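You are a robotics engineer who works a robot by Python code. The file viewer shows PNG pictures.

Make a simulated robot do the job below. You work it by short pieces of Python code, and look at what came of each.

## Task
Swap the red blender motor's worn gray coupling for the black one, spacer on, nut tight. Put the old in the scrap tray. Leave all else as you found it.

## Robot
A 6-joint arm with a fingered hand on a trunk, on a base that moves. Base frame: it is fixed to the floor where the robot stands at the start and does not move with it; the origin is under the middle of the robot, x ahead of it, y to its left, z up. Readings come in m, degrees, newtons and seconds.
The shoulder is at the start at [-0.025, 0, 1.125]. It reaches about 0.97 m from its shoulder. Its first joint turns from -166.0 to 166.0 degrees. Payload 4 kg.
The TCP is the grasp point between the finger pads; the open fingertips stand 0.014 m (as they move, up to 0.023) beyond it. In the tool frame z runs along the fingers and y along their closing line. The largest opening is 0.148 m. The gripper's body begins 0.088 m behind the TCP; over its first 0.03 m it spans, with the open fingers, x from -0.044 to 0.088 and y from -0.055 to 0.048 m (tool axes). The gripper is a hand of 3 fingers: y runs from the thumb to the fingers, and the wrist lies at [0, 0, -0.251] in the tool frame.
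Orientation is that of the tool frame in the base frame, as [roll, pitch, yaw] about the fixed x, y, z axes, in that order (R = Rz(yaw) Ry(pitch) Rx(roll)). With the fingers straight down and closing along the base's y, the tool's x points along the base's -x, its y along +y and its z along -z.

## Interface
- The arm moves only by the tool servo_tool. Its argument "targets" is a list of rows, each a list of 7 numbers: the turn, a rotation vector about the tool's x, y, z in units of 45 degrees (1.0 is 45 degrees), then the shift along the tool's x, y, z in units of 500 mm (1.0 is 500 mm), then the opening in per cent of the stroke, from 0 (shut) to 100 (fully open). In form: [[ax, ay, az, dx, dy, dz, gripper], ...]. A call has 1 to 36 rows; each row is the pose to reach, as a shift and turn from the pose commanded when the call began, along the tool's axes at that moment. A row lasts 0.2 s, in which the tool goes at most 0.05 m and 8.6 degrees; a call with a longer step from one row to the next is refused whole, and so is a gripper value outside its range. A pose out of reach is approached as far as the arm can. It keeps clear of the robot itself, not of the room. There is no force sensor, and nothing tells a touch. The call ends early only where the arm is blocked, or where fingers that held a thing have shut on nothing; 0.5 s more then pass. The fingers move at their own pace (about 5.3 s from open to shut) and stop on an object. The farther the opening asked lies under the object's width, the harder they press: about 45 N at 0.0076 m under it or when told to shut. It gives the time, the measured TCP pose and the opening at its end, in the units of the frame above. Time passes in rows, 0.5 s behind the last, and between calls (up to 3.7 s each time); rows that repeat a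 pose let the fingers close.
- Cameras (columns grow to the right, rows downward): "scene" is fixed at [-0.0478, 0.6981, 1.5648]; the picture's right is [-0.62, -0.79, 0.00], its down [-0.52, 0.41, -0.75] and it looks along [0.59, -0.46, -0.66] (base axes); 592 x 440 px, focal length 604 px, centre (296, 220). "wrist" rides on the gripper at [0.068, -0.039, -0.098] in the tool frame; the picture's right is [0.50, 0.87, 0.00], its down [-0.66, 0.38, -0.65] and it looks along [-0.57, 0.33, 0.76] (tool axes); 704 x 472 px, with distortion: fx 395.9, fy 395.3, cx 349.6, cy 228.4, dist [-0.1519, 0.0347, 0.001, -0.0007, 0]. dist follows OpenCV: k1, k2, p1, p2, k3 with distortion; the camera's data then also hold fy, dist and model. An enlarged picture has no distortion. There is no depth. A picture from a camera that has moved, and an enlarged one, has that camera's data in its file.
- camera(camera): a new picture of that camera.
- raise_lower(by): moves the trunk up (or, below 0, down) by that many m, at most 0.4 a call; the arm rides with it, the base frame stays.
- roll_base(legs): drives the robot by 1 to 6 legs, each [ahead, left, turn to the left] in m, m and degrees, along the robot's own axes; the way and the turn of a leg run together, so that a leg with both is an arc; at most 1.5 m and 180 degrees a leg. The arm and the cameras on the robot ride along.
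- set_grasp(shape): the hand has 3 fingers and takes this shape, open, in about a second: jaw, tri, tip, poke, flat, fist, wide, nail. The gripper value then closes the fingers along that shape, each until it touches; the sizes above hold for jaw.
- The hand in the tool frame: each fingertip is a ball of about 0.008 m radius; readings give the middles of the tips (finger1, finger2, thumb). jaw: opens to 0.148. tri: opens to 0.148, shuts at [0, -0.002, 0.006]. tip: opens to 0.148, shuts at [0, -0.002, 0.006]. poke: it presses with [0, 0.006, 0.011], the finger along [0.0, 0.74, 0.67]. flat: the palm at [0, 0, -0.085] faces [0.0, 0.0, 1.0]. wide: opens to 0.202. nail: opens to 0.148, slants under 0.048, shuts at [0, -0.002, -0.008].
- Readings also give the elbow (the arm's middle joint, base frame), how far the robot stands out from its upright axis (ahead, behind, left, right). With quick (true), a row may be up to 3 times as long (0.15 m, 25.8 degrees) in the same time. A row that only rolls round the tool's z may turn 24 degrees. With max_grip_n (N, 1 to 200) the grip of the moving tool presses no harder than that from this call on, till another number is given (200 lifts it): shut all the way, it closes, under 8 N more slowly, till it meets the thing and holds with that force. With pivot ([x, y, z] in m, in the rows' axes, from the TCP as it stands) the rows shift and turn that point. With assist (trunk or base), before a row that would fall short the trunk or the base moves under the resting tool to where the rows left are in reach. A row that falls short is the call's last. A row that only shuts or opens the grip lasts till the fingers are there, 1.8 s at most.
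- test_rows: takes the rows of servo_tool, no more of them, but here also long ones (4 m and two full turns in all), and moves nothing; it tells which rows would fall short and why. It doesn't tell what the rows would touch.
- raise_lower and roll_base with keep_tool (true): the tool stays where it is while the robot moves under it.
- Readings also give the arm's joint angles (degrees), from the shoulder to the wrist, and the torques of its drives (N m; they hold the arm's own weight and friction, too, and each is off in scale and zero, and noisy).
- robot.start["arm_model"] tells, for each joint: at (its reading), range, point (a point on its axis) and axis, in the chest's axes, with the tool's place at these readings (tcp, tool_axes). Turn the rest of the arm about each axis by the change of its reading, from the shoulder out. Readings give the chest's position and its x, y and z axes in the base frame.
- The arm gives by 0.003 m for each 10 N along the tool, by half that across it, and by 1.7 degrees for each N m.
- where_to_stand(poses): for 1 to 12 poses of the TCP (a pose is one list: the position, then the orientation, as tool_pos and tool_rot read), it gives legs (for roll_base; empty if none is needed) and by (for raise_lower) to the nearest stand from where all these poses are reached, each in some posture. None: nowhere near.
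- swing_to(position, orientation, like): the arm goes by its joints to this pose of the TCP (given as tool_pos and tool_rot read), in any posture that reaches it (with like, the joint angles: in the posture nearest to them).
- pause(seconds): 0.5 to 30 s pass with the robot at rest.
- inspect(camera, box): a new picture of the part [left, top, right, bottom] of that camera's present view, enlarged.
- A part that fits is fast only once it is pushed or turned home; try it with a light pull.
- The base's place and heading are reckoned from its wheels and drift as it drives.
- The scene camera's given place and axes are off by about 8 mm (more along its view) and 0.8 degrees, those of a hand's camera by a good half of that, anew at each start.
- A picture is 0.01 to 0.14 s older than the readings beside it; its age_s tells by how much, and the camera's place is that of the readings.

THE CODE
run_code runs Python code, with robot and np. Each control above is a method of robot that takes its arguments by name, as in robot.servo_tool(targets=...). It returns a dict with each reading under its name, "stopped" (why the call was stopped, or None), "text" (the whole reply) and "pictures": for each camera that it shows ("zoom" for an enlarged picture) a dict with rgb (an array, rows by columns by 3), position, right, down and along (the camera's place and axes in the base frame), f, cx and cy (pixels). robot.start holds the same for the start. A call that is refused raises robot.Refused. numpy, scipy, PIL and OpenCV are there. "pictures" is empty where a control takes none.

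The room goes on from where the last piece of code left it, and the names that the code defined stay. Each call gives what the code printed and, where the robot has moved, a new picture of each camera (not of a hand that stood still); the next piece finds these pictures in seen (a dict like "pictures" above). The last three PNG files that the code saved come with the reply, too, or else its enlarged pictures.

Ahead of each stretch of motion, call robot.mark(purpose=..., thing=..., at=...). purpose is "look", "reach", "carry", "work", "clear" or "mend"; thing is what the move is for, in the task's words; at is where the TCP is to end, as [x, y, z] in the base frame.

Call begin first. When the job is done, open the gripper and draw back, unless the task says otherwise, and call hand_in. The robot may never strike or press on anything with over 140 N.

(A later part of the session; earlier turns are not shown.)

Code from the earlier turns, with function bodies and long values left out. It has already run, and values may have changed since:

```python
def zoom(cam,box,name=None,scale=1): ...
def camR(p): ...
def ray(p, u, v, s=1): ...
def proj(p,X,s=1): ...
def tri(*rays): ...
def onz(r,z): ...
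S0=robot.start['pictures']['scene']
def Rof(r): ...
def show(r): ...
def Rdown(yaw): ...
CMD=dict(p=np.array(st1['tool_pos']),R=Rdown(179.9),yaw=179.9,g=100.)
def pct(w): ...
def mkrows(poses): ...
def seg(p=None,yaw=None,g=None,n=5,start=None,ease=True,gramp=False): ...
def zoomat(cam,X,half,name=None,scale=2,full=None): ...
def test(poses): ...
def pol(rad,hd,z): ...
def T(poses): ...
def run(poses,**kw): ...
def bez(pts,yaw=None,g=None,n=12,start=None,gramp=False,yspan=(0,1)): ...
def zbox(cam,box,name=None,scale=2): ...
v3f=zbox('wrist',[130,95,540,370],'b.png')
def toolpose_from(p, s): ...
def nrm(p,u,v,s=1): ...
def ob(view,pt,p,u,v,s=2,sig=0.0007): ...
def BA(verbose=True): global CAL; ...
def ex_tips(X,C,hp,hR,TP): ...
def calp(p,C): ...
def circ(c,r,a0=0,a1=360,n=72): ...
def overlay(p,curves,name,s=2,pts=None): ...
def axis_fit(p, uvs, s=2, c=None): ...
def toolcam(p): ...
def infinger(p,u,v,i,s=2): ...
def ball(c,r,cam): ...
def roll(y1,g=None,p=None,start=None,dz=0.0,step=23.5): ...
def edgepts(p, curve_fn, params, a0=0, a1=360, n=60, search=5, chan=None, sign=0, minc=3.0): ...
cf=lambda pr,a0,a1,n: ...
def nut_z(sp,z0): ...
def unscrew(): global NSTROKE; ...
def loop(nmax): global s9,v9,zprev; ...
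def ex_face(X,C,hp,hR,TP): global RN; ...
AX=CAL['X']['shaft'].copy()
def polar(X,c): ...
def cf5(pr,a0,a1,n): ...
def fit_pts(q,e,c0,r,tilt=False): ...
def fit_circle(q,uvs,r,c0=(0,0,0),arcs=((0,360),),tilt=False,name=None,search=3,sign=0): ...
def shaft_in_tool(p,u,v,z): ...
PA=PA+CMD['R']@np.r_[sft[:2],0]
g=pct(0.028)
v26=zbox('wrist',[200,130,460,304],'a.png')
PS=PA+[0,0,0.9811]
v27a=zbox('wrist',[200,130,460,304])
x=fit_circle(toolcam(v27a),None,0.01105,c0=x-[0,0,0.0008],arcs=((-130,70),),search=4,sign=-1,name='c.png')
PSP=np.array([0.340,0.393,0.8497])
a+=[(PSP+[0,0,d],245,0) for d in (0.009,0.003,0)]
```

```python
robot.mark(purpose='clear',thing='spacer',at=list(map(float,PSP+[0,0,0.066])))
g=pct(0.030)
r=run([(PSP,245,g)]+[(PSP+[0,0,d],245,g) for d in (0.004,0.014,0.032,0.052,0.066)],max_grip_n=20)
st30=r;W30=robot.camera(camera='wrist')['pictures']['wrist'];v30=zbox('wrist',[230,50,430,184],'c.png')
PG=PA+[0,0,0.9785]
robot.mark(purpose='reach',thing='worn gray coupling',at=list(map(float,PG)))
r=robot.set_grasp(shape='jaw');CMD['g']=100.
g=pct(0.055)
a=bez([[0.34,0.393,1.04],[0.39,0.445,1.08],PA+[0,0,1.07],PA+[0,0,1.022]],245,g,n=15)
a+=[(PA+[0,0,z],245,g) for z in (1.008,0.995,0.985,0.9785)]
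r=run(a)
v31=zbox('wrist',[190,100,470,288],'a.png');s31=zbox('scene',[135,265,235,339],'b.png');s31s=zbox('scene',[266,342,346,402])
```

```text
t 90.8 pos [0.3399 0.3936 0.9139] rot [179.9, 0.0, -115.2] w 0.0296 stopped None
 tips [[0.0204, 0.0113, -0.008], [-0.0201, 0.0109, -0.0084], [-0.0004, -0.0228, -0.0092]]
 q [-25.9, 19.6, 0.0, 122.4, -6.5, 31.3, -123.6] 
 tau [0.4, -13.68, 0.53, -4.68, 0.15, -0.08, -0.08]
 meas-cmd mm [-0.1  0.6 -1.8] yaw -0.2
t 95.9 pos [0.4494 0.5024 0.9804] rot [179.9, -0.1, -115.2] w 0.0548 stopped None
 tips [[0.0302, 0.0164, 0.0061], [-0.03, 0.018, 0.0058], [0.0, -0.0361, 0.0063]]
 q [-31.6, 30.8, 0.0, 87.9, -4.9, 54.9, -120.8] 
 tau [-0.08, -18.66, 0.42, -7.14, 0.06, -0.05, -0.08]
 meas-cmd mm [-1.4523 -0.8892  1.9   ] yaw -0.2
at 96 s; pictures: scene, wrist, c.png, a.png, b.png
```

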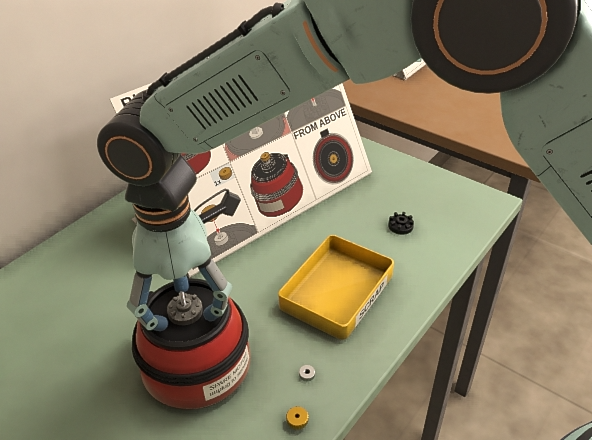

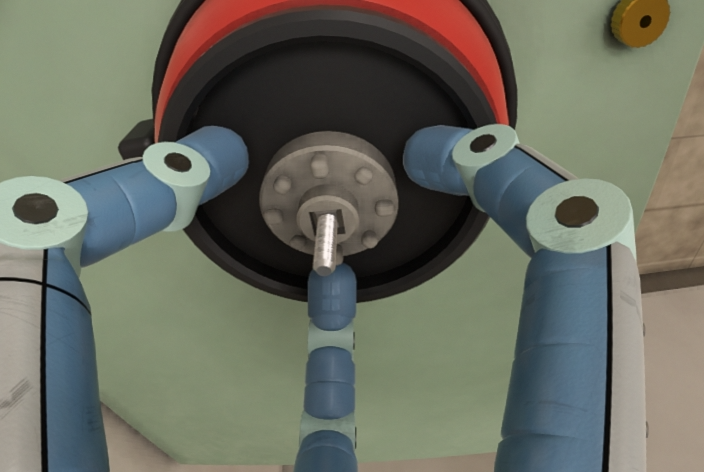

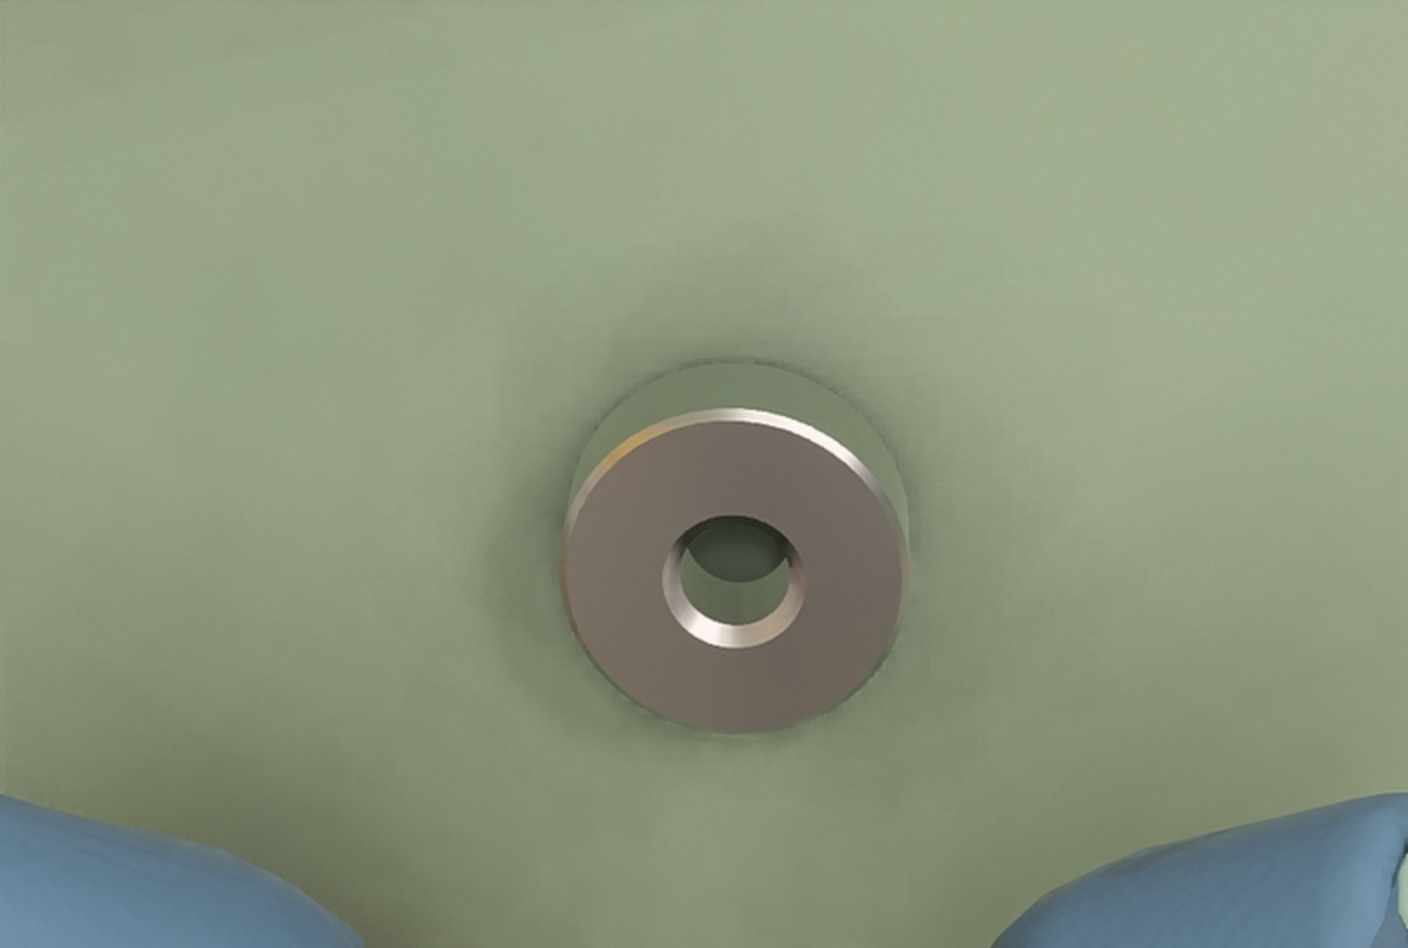

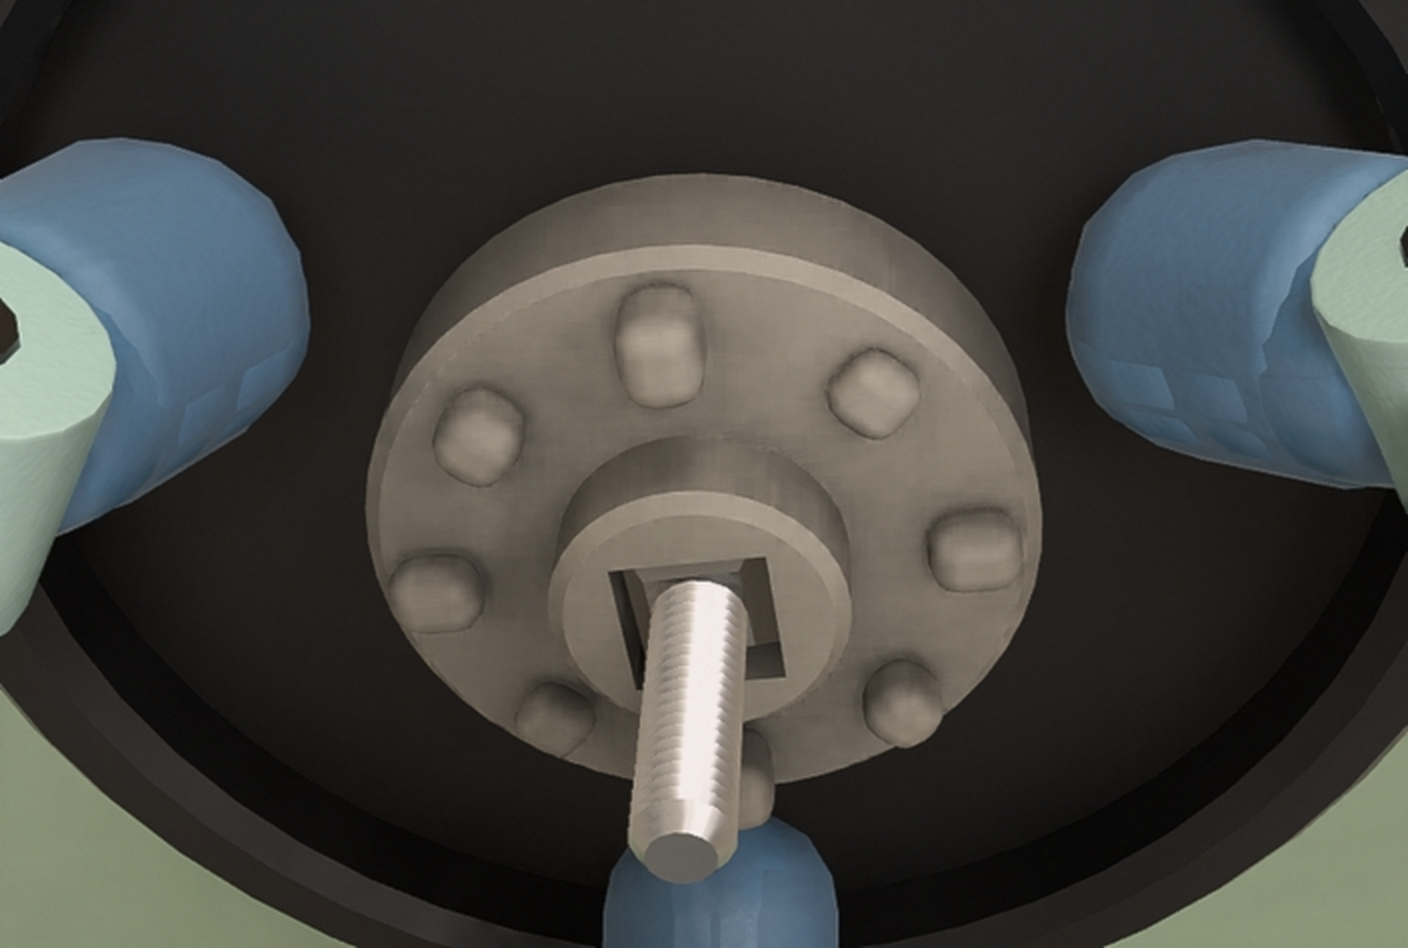

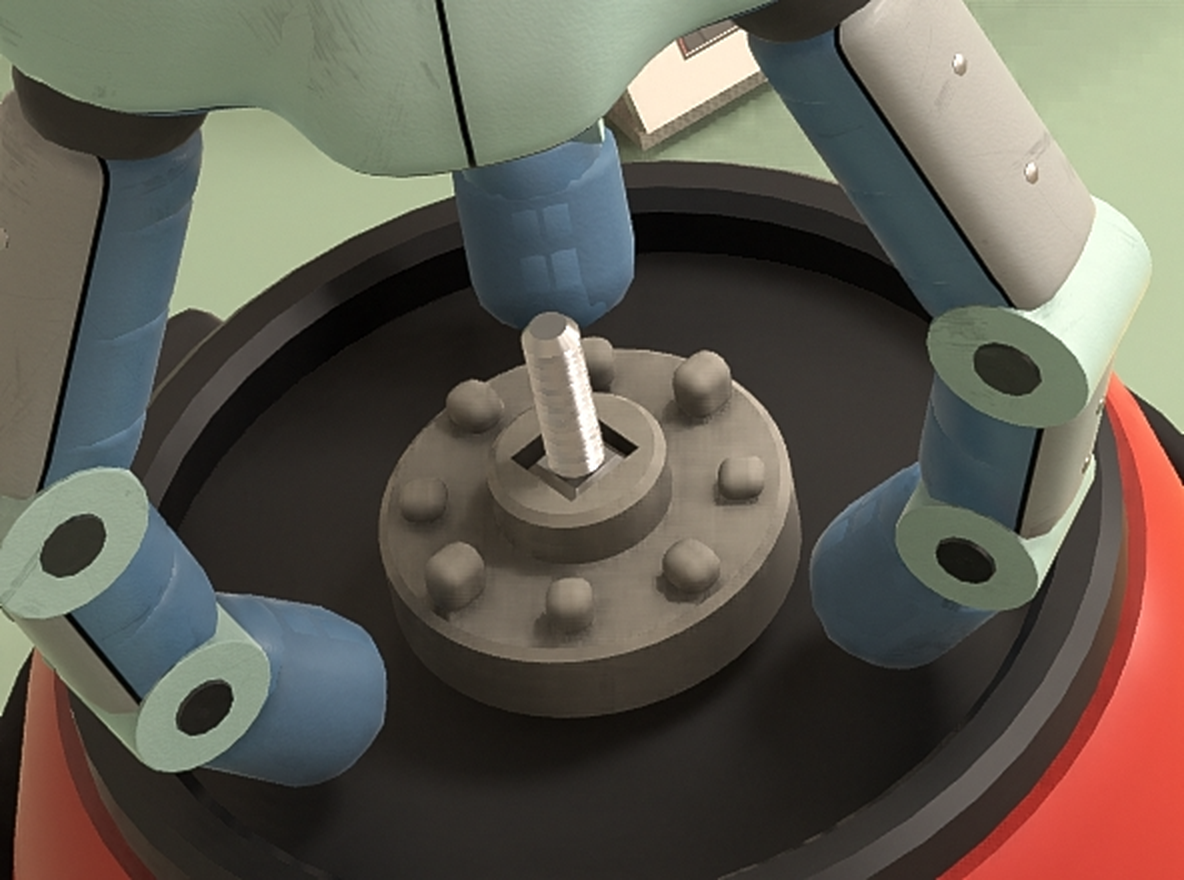

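```python
RC=0.0221
x=fit_circle(toolcam(v31),[(365,500),(705,245),(1043,520)],RC,arcs=((-130,70),));xg_seat=x
sq=[onz(ray(toolcam(v31),u,v,2),x[2]-0.008) for u,v in [(609,572),(766,557),(786,677),(636,690)]];print(np.array(sq)*1e3)
sqb=np.array(sq)@CMD['R'].T;print([polar(s,sqb.mean(0)) for s in sqb])
dz=min(0,0.0028-x[2]);print(dz)
PG=CMD['p']+CMD['R']@np.r_[x[:2],0]*0.7+[0,0,dz]
GC=pct(0.032)
r=run([(PG,245,pct(0.05)),(PG,245,GC)],max_grip_n=12)
v32=zbox('wrist',[190,100,470,288],'a.png');s32=zbox('scene',[135,265,235,339],'b.png')
```

```text
circle [0.2185 0.0315 3.942 ] tilt [] n 66 medres 0.014960341035930025
[[ 1.1356 -6.7081 -4.058 ]
 [ 6.9745  1.0328 -4.058 ]
 [-0.8461  6.872  -4.058 ]
 [-6.6774 -0.9341 -4.058 ]]
[(np.float64(6.85), np.float64(-33.3), np.float64(0.0041)), (np.float64(6.9), np.float64(-123.1), np.float64(0.0041)), (np.float64(6.88), np.float64(146.7), np.float64(0.0041)), (np.float64(6.9), np.float64(56.7), np.float64(0.0041))]
-0.0011420438094616437
t 97.2 pos [0.4494 0.5014 0.9783] rot [179.9, -0.1, -115.2] w 0.0411 stopped None
 tips [[0.0216, 0.0121, 0.0048], [-0.0242, 0.0141, 0.0051], [0.0007, -0.0268, 0.0045]]
 q [-31.5, 30.8, 0.0, 88.2, -4.9, 54.6, -120.8] 
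 tau [-0.49, -19.1, 0.44, -6.98, 0.03, 0.01, -0.05]
 meas-cmd mm [-1.3677 -1.76    0.942 ] yaw -0.2
at 97 s; pictures: scene, wrist, a.png, b.png
```

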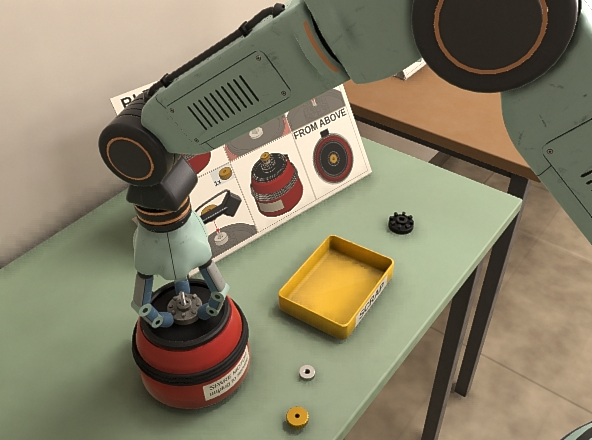

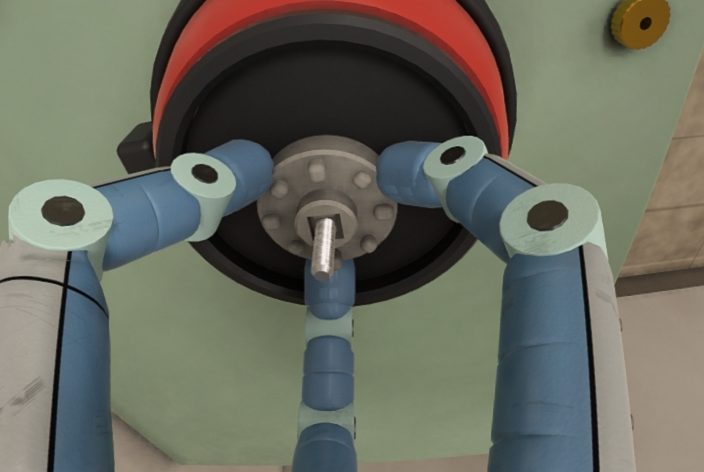

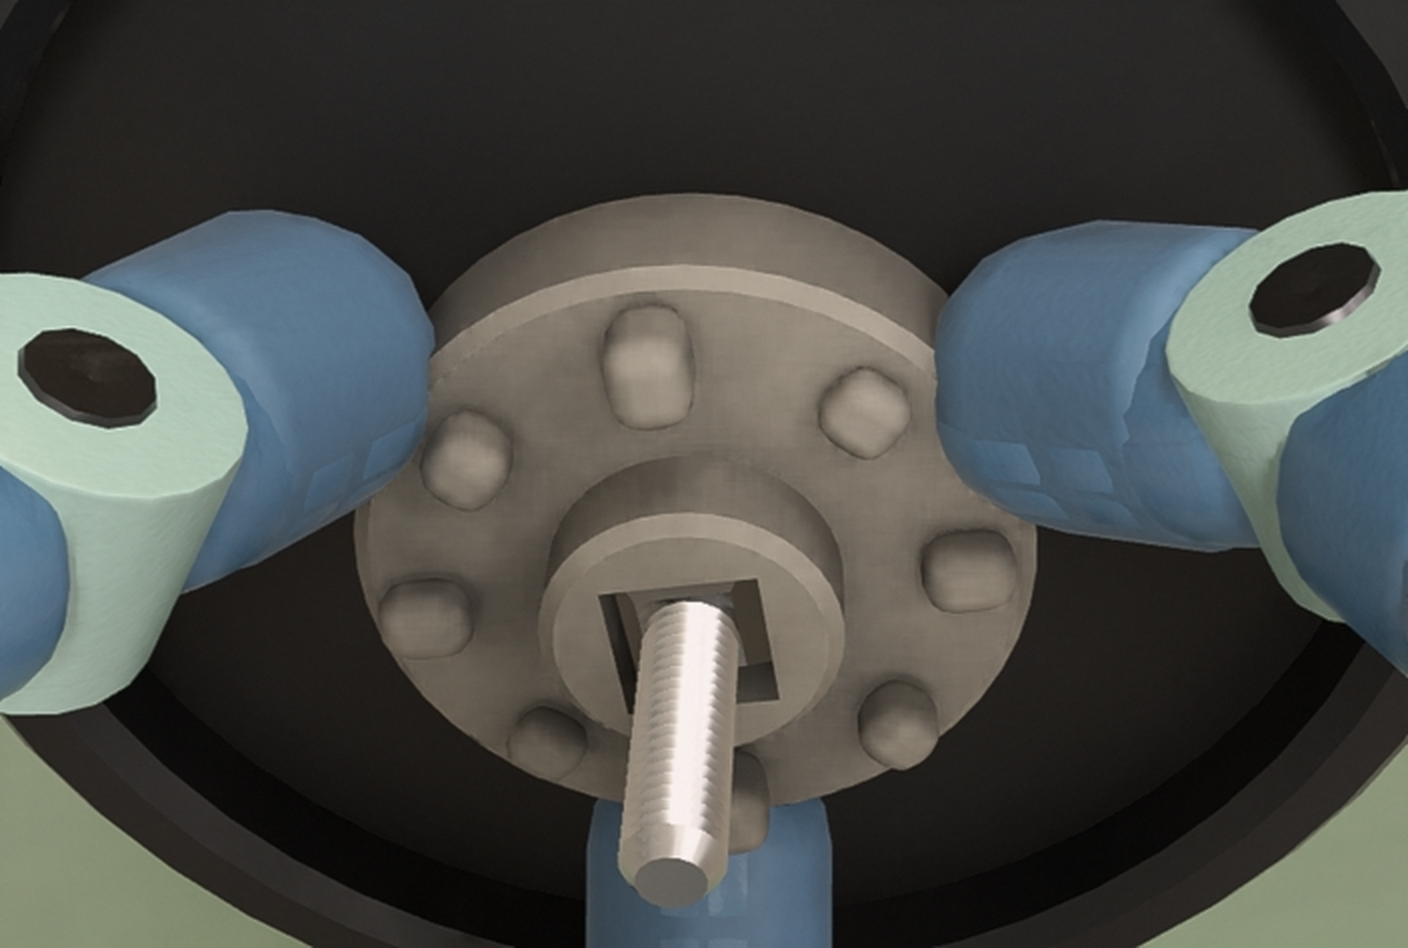

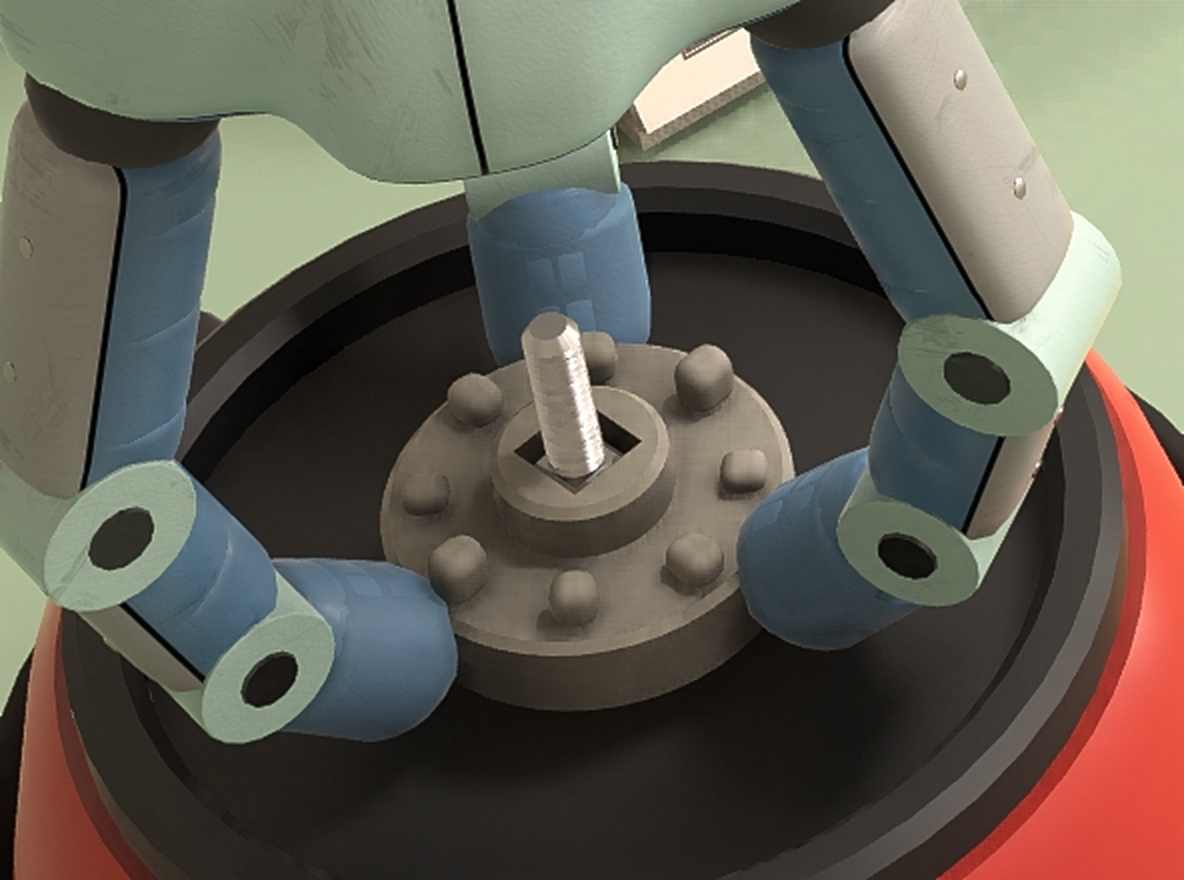

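```python
robot.mark(purpose='carry',thing='worn gray coupling',at=list(map(float,PG+[0,0,0.05])))
r=run([(PG+[0,0,d],245,GC) for d in (0.002,0.006,0.011,0.017,0.025,0.034,0.043,0.05)],max_grip_n=12)
v33=zbox('wrist',[190,70,470,258],'a.png');s33=zbox('scene',[135,255,235,329],'b.png')
```

```text
t 99.3 pos [0.4513 0.4986 1.0286] rot [179.9, 0.0, -115.2] w 0.0403 stopped None
 tips [[0.0214, 0.012, 0.0057], [-0.0229, 0.0132, 0.0052], [0.0007, -0.0268, 0.0045]]
 q [-31.6, 27.3, 0.0, 85.3, -4.6, 60.9, -121.3] 
 tau [-1.05, -18.72, 0.49, -7.23, 0.04, 0.08, -0.02]
 meas-cmd mm [ 0.5323 -4.56    1.242 ] yaw -0.2
at 99 s; pictures: scene, wrist, a.png, b.png
```

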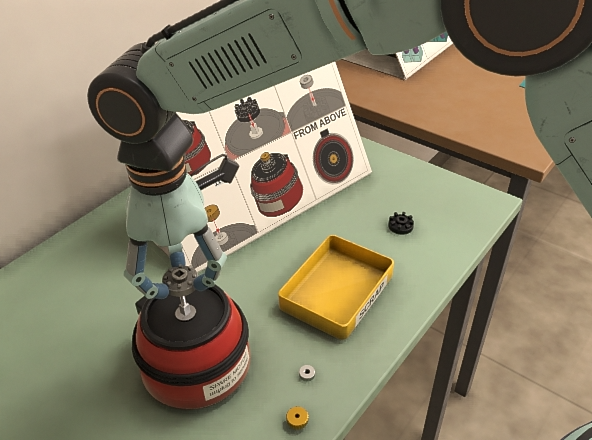

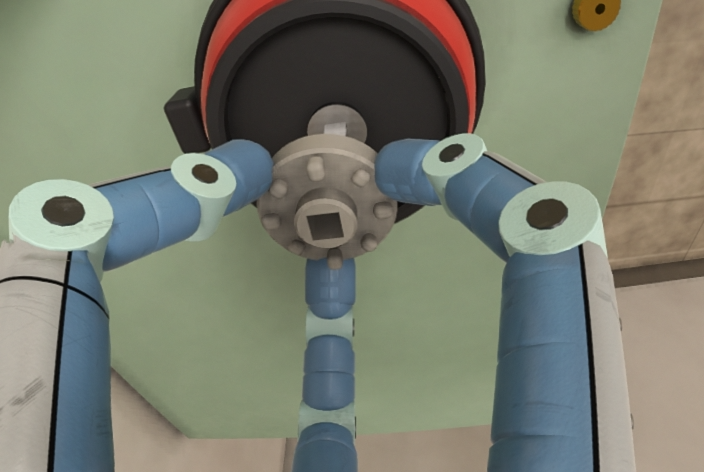

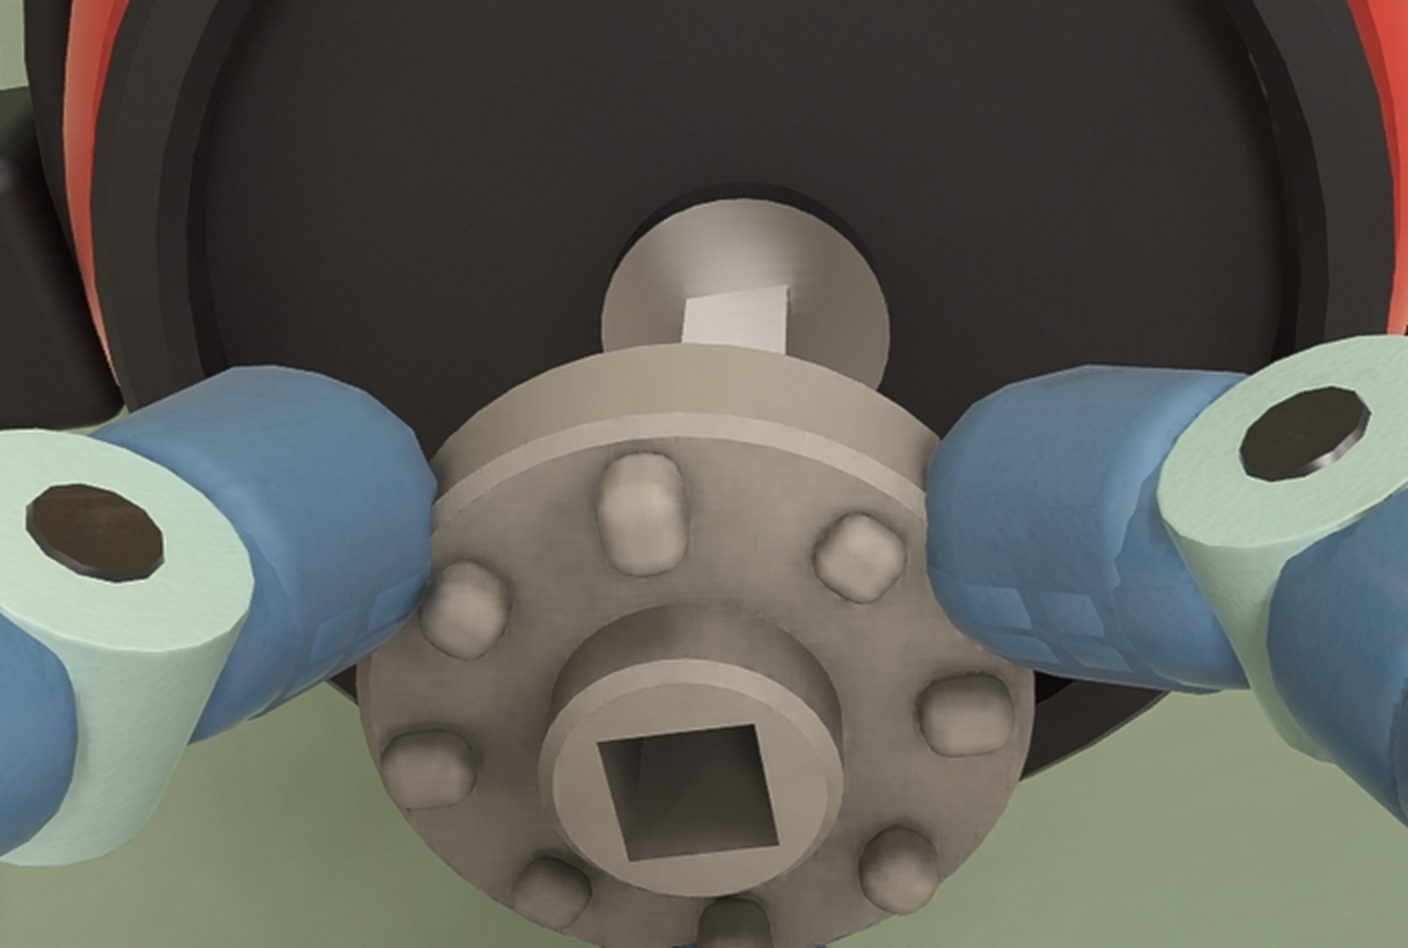

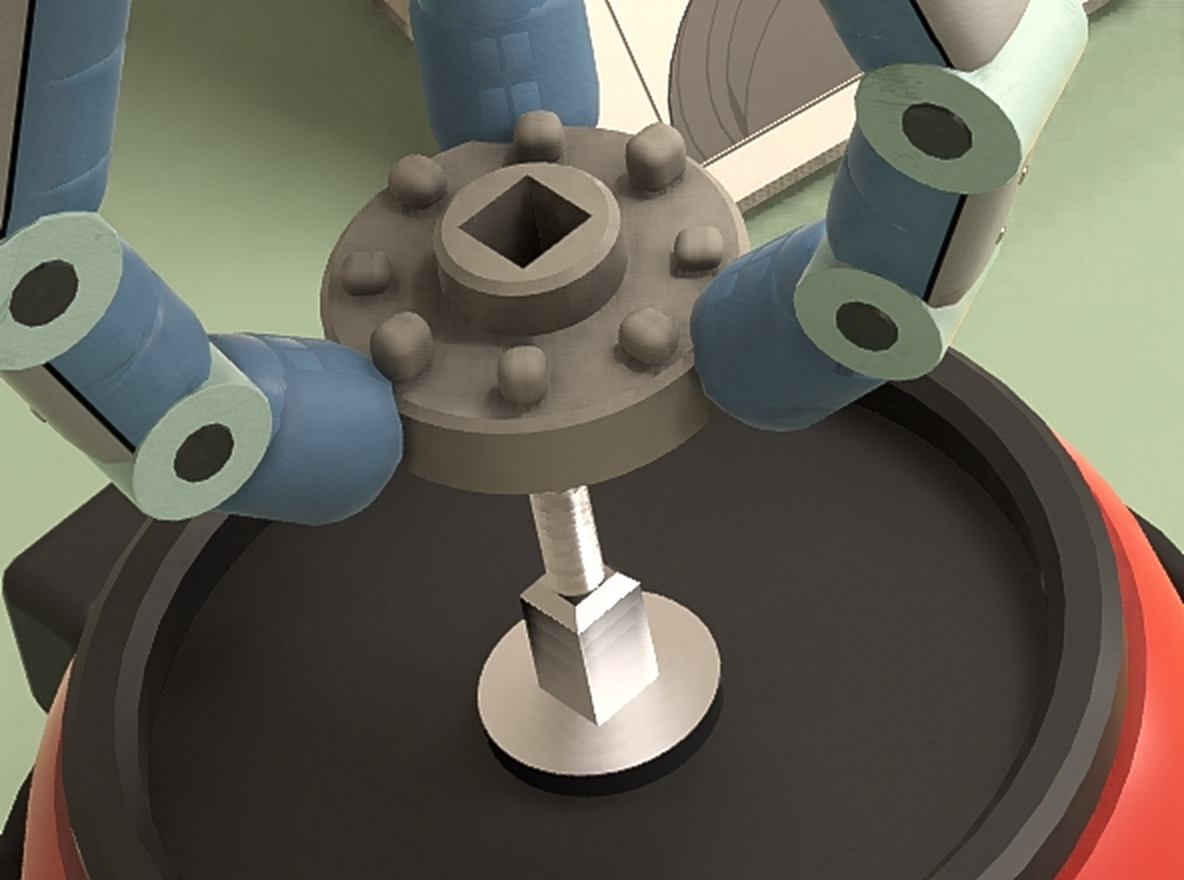

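```python
SC=calp(S0,CAL['C']['scene']);q3f=calp(v3f,CAL['C']['s3'])
TRc=[]
for a,b in [((612,494),(692,653)),((940,355),(559,585)),((1108,660),(665,470)),((832,749),(788,521))]:
    X,e=tri(ray(q3f,*a,2),ray(SC,*b,2));print(X,e);TRc.append(X)
TRc=np.array(TRc);print(TRc.mean(0),[np.linalg.norm(TRc[i]-TRc[i-1]) for i in range(4)],polar(TRc[1],TRc[0]))
x=fit_circle(toolcam(v33),[(357,700),(690,412),(1035,700)],RC,arcs=((-70,10),(60,110),(190,235)))
def ins(p,u,v,i): return np.round(infinger(p,u,v,i,1),1)
Wc=seen['wrist']
def capplane(p,u,v,i,off):
    a=np.radians([30,150,-90][i]);e=np.array([np.cos(a),np.sin(a),0]);n=np.array([-e[1],e[0],0]);o,d=ray(toolcam(p),u,v,1);off=off*np.sign(o@n);X=o+d*(off-o@n)/(d@n);return round(X@e*1e3,1),round(X[2]*1e3,1)
print(capplane(Wc,204,174,2,0.009),capplane(Wc,64,211,2,0.009))
qs=calp(s33,CAL['C']['scene'])
print('flange',axis_fit(qs,[(478,695),(590,775),(720,665)],c=AX))
zf=AX[2]+axis_fit(qs,[(478,695),(590,775),(720,665)],c=AX)[1]/1e3
print(zf,[polar(onz(ray(qs,u,v,2),zf),AX) for u,v in [(539,687),(598,726),(658,676)]])
print([polar(onz(ray(qs,u,v,2),zf+0.014),AX) for u,v in [(521,595),(580,632),(641,583)]])
```

```text
[0.3506 0.3109 0.8835] [0.00035901879717205125, 0.0003590187971720346]
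[0.4592 0.3477 0.8859] [0.0012341503089020312, 0.0012341503089022354]
[0.5076 0.1998 0.8825] [0.000795479608071333, 0.0007954796080713508]
[0.4015 0.1633 0.8816] [0.0005214196546524803, 0.0005214196546523359]
[0.4297 0.2554 0.8834] [np.float64(0.15615927294668974), np.float64(0.11467627993130929), np.float64(0.15557983003269243), np.float64(0.11224838386327486)] (np.float64(114.65), np.float64(18.7), np.float64(0.8859))
circle [ 0.5251 -0.7224  1.2568] tilt [] n 57 medres 0.04586183725384732
(np.float64(37.6), np.float64(-17.4)) (np.float64(57.0), np.float64(-44.1))
flange (np.float64(13.01560152868975), np.float64(-37.96360213648142), np.float64(0.12639737229077144))
0.9654964962475195 [(np.float64(6.37), np.float64(57.3), np.float64(0.9655)), (np.float64(6.25), np.float64(149.2), np.float64(0.9655)), (np.float64(6.44), np.float64(-122.2), np.float64(0.9655))]
[(np.float64(6.39), np.float64(49.0), np.float64(0.9795)), (np.float64(5.05), np.float64(149.4), np.float64(0.9795)), (np.float64(6.55), np.float64(-112.8), np.float64(0.9795))]
at 99 s; pictures: none, as the robot has not moved
```

```python
PT=np.array([0.437,0.258,0.867])
robot.mark(purpose='carry',thing='worn gray coupling',at=list(map(float,PT)))
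a=bez([[0.447,0.44,1.045],[0.437,0.258,1.05],PT+[0,0,0.025]],228,None,n=13)
a+=[(PT+[0,0,d],228,GC) for d in (0.013,0.005,0)]
r=run(a)
st34=r;W34=robot.camera(camera='wrist')['pictures']['wrist']
v34=zbox('wrist',[190,70,470,258],'a.png');s34m=zbox('scene',[145,270,225,330],'b.png')
```

```text
t 102.9 pos [0.4368 0.2571 0.868 ] rot [-179.8, 0.1, -132.1] w 0.041 stopped None
 tips [[0.0214, 0.012, 0.0057], [-0.0229, 0.0132, 0.0052], [0.0007, -0.0268, 0.0045]]
 q [-4.9, 30.4, 0.0, 111.1, -1.3, 30.7, -132.0] 
 tau [0.71, -17.33, 0.57, -4.4, 0.13, -0.13, -0.07]
 meas-cmd mm [-0.2 -0.9  1. ] yaw -0.1
at 103 s; pictures: scene, wrist, a.png, b.png
```

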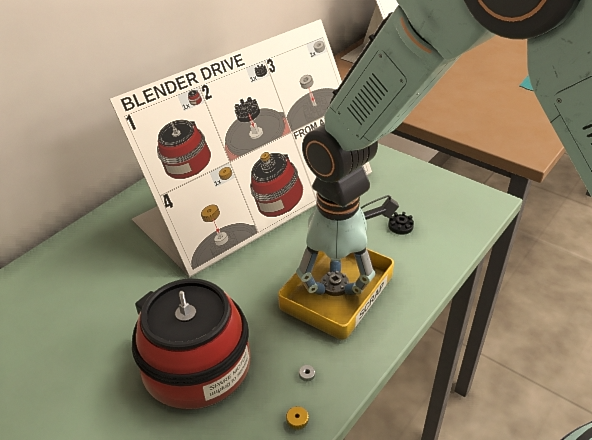

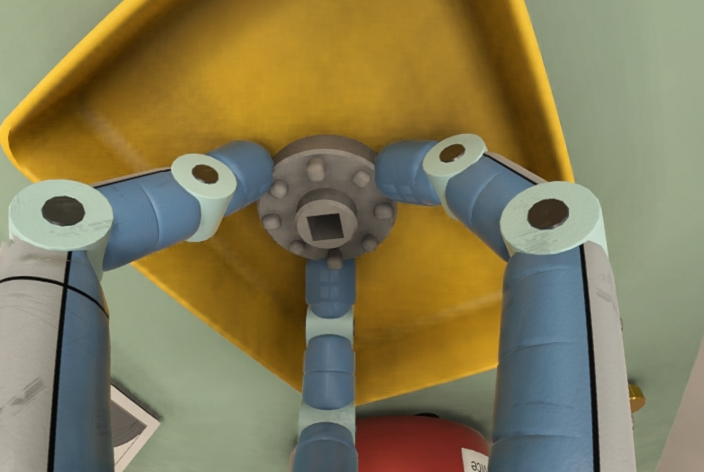

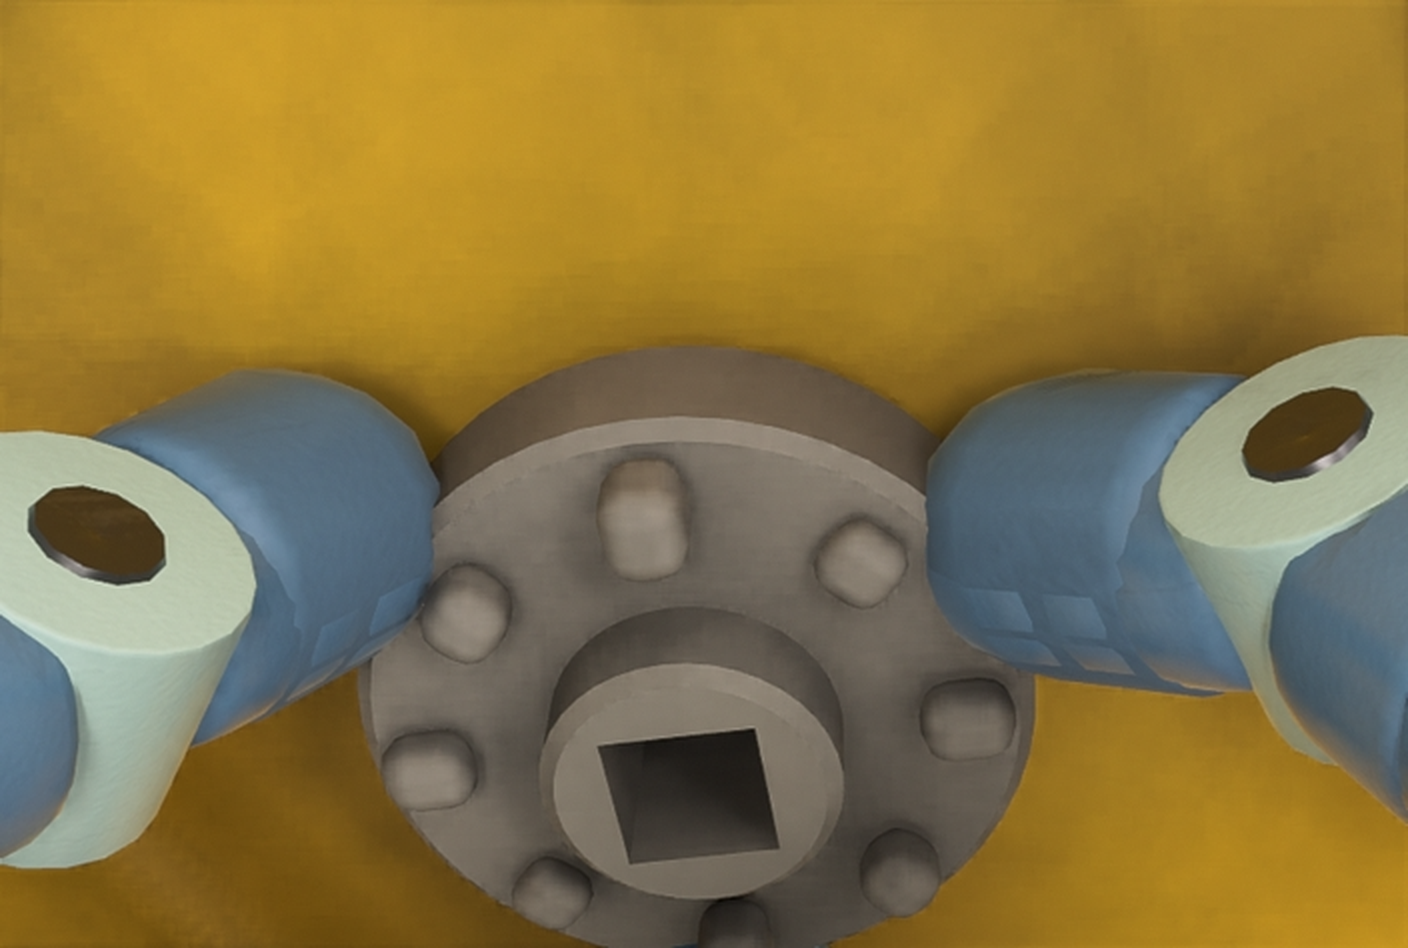

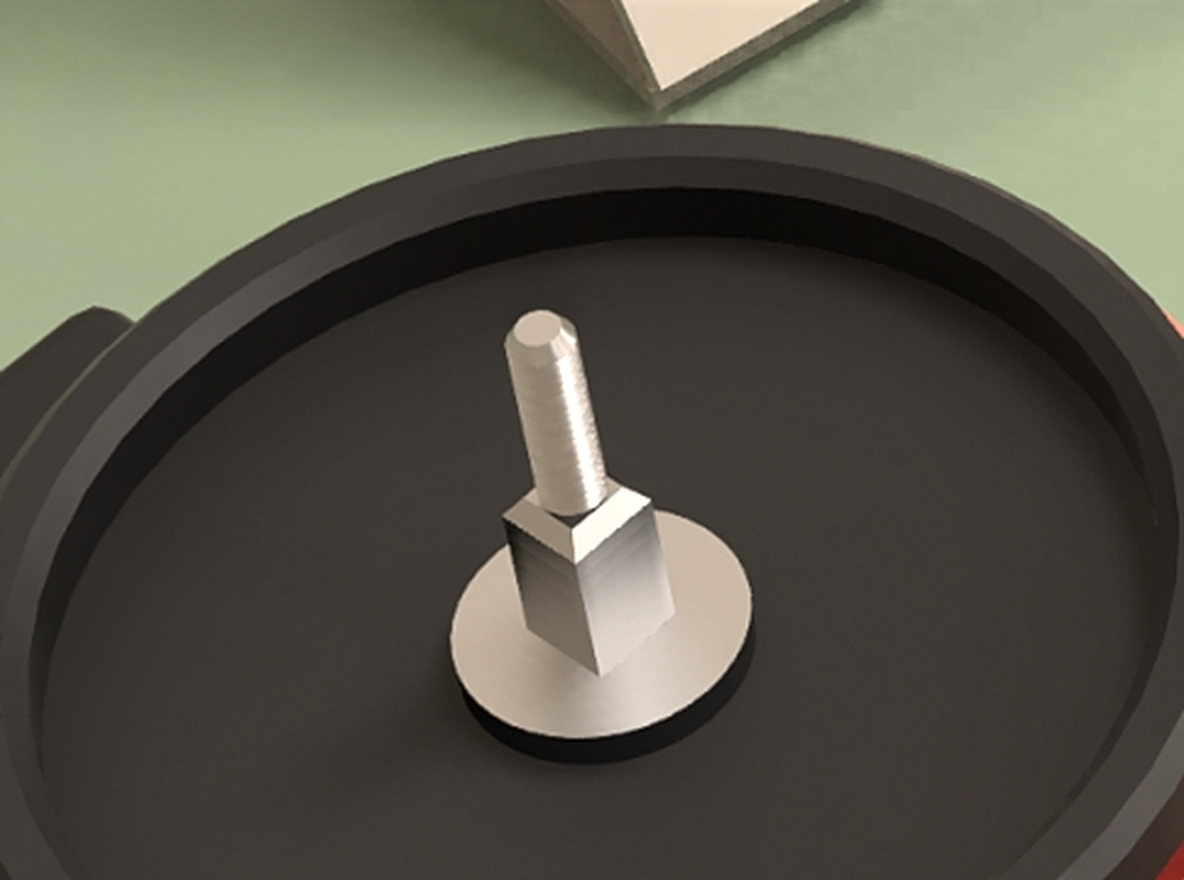

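```python
qs=calp(s34m,CAL['C']['scene']);print([polar(onz(ray(qs,u,v,2),zf),AX) for u,v in [(527,628),(600,677),(675,614)]])
robot.mark(purpose='clear',thing='worn gray coupling',at=list(map(float,PT+[0,0,0.05])))
g=pct(0.052)
r=run([(PT,228,g)]+[(PT+[0,0,d],228,g) for d in (0.005,0.016,0.032,0.05)])
BC=CAL['X']['bc'].copy()
PB=np.array([BC[0],BC[1],0.895])
robot.mark(purpose='reach',thing='black coupling',at=list(map(float,PB)))
r=run(bez([[0.437,0.258,0.955],[BC[0],BC[1],0.985],PB],175,pct(0.056),n=11))
st35=r;W35=robot.camera(camera='wrist')['pictures']['wrist']
v35=zbox('wrist',[210,70,450,231],'a.png');s35=zbox('scene',[350,170,450,244],'b.png')
```

```text
[(np.float64(6.32), np.float64(56.9), np.float64(0.9655)), (np.float64(6.28), np.float64(149.6), np.float64(0.9655)), (np.float64(6.55), np.float64(-121.5), np.float64(0.9655))]
t 105.0 pos [0.4359 0.2552 0.9182] rot [-179.8, 0.1, -132.1] w 0.0523 stopped None
 tips [[0.0304, 0.0163, 0.0066], [-0.0292, 0.0168, 0.0052], [0.0007, -0.0324, 0.0047]]
 q [-4.9, 24.4, 0.0, 110.9, -1.2, 36.9, -132.1] 
 tau [0.5, -16.81, 0.46, -5.3, 0.13, 0.05, -0.08]
 meas-cmd mm [-1.1 -2.8  1.2] yaw -0.1
t 107.7 pos [0.4745 0.0664 0.897 ] rot [179.8, 0.2, 174.6] w 0.0558 stopped None
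 tips [[0.0308, 0.0175, 0.0062], [-0.0306, 0.0175, 0.0058], [0.0004, -0.0357, 0.0053]]
 q [16.8, 33.5, 0.0, 98.1, 3.6, 41.0, -104.2] 
 tau [0.73, -19.32, 0.55, -5.77, 0.02, -0.06, 0.01]
 meas-cmd mm [ 1.1466 -3.2881  2.    ] yaw -0.4
at 108 s; pictures: scene, wrist, a.png, b.png
```

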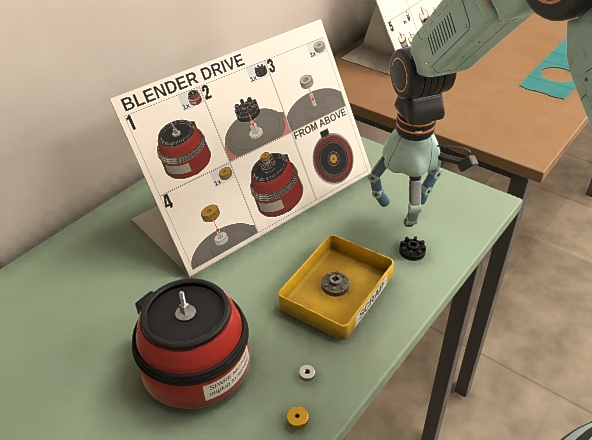

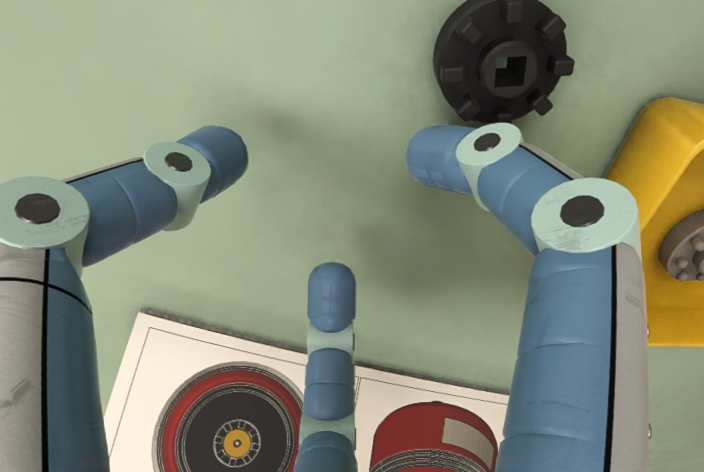

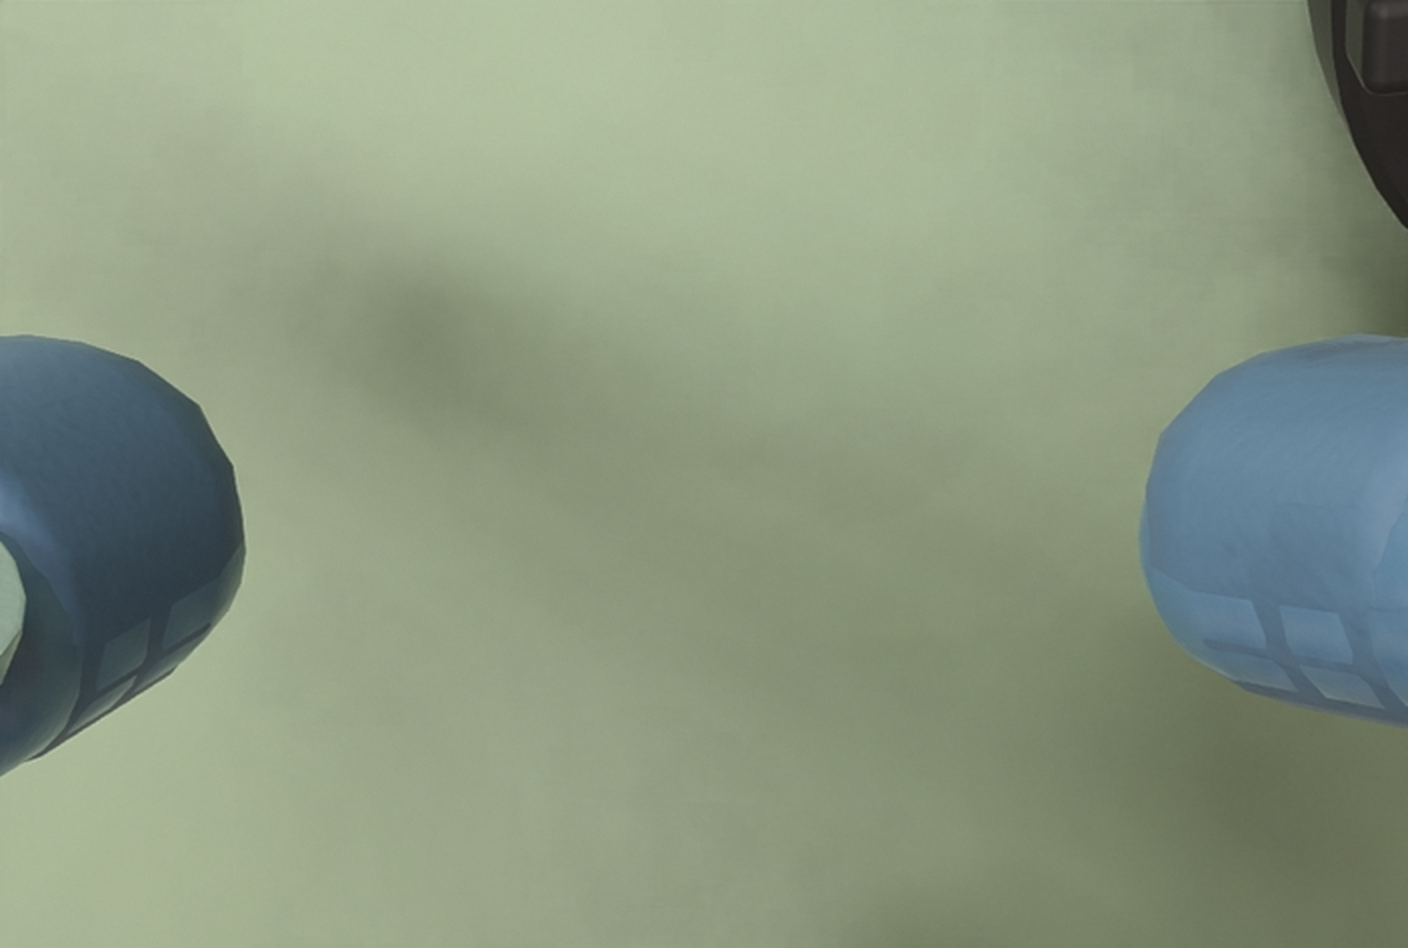

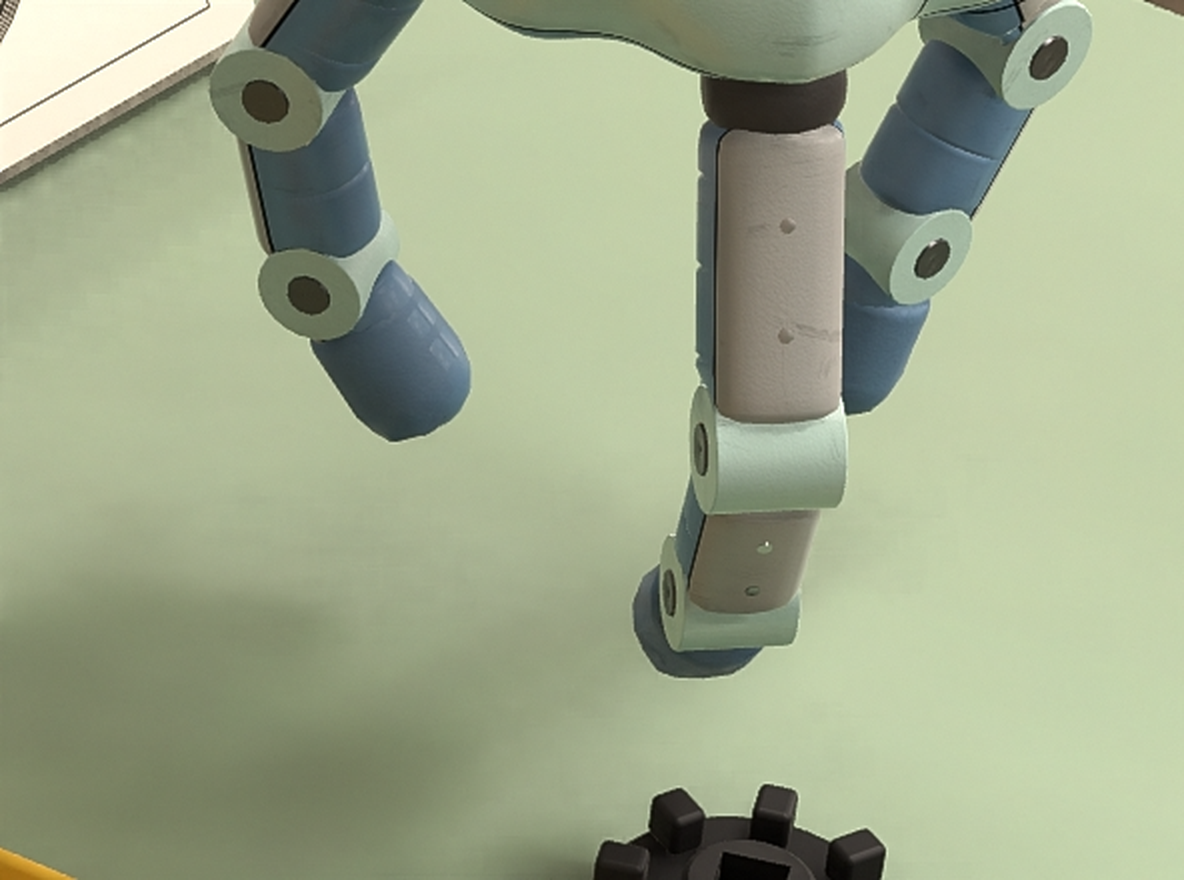

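```python
v35=zbox('wrist',[400,0,610,141],'a.png');s35=zbox('scene',[381,225,443,271],'b.png')
```

```text
at 108 s; pictures: a.png, b.png
```

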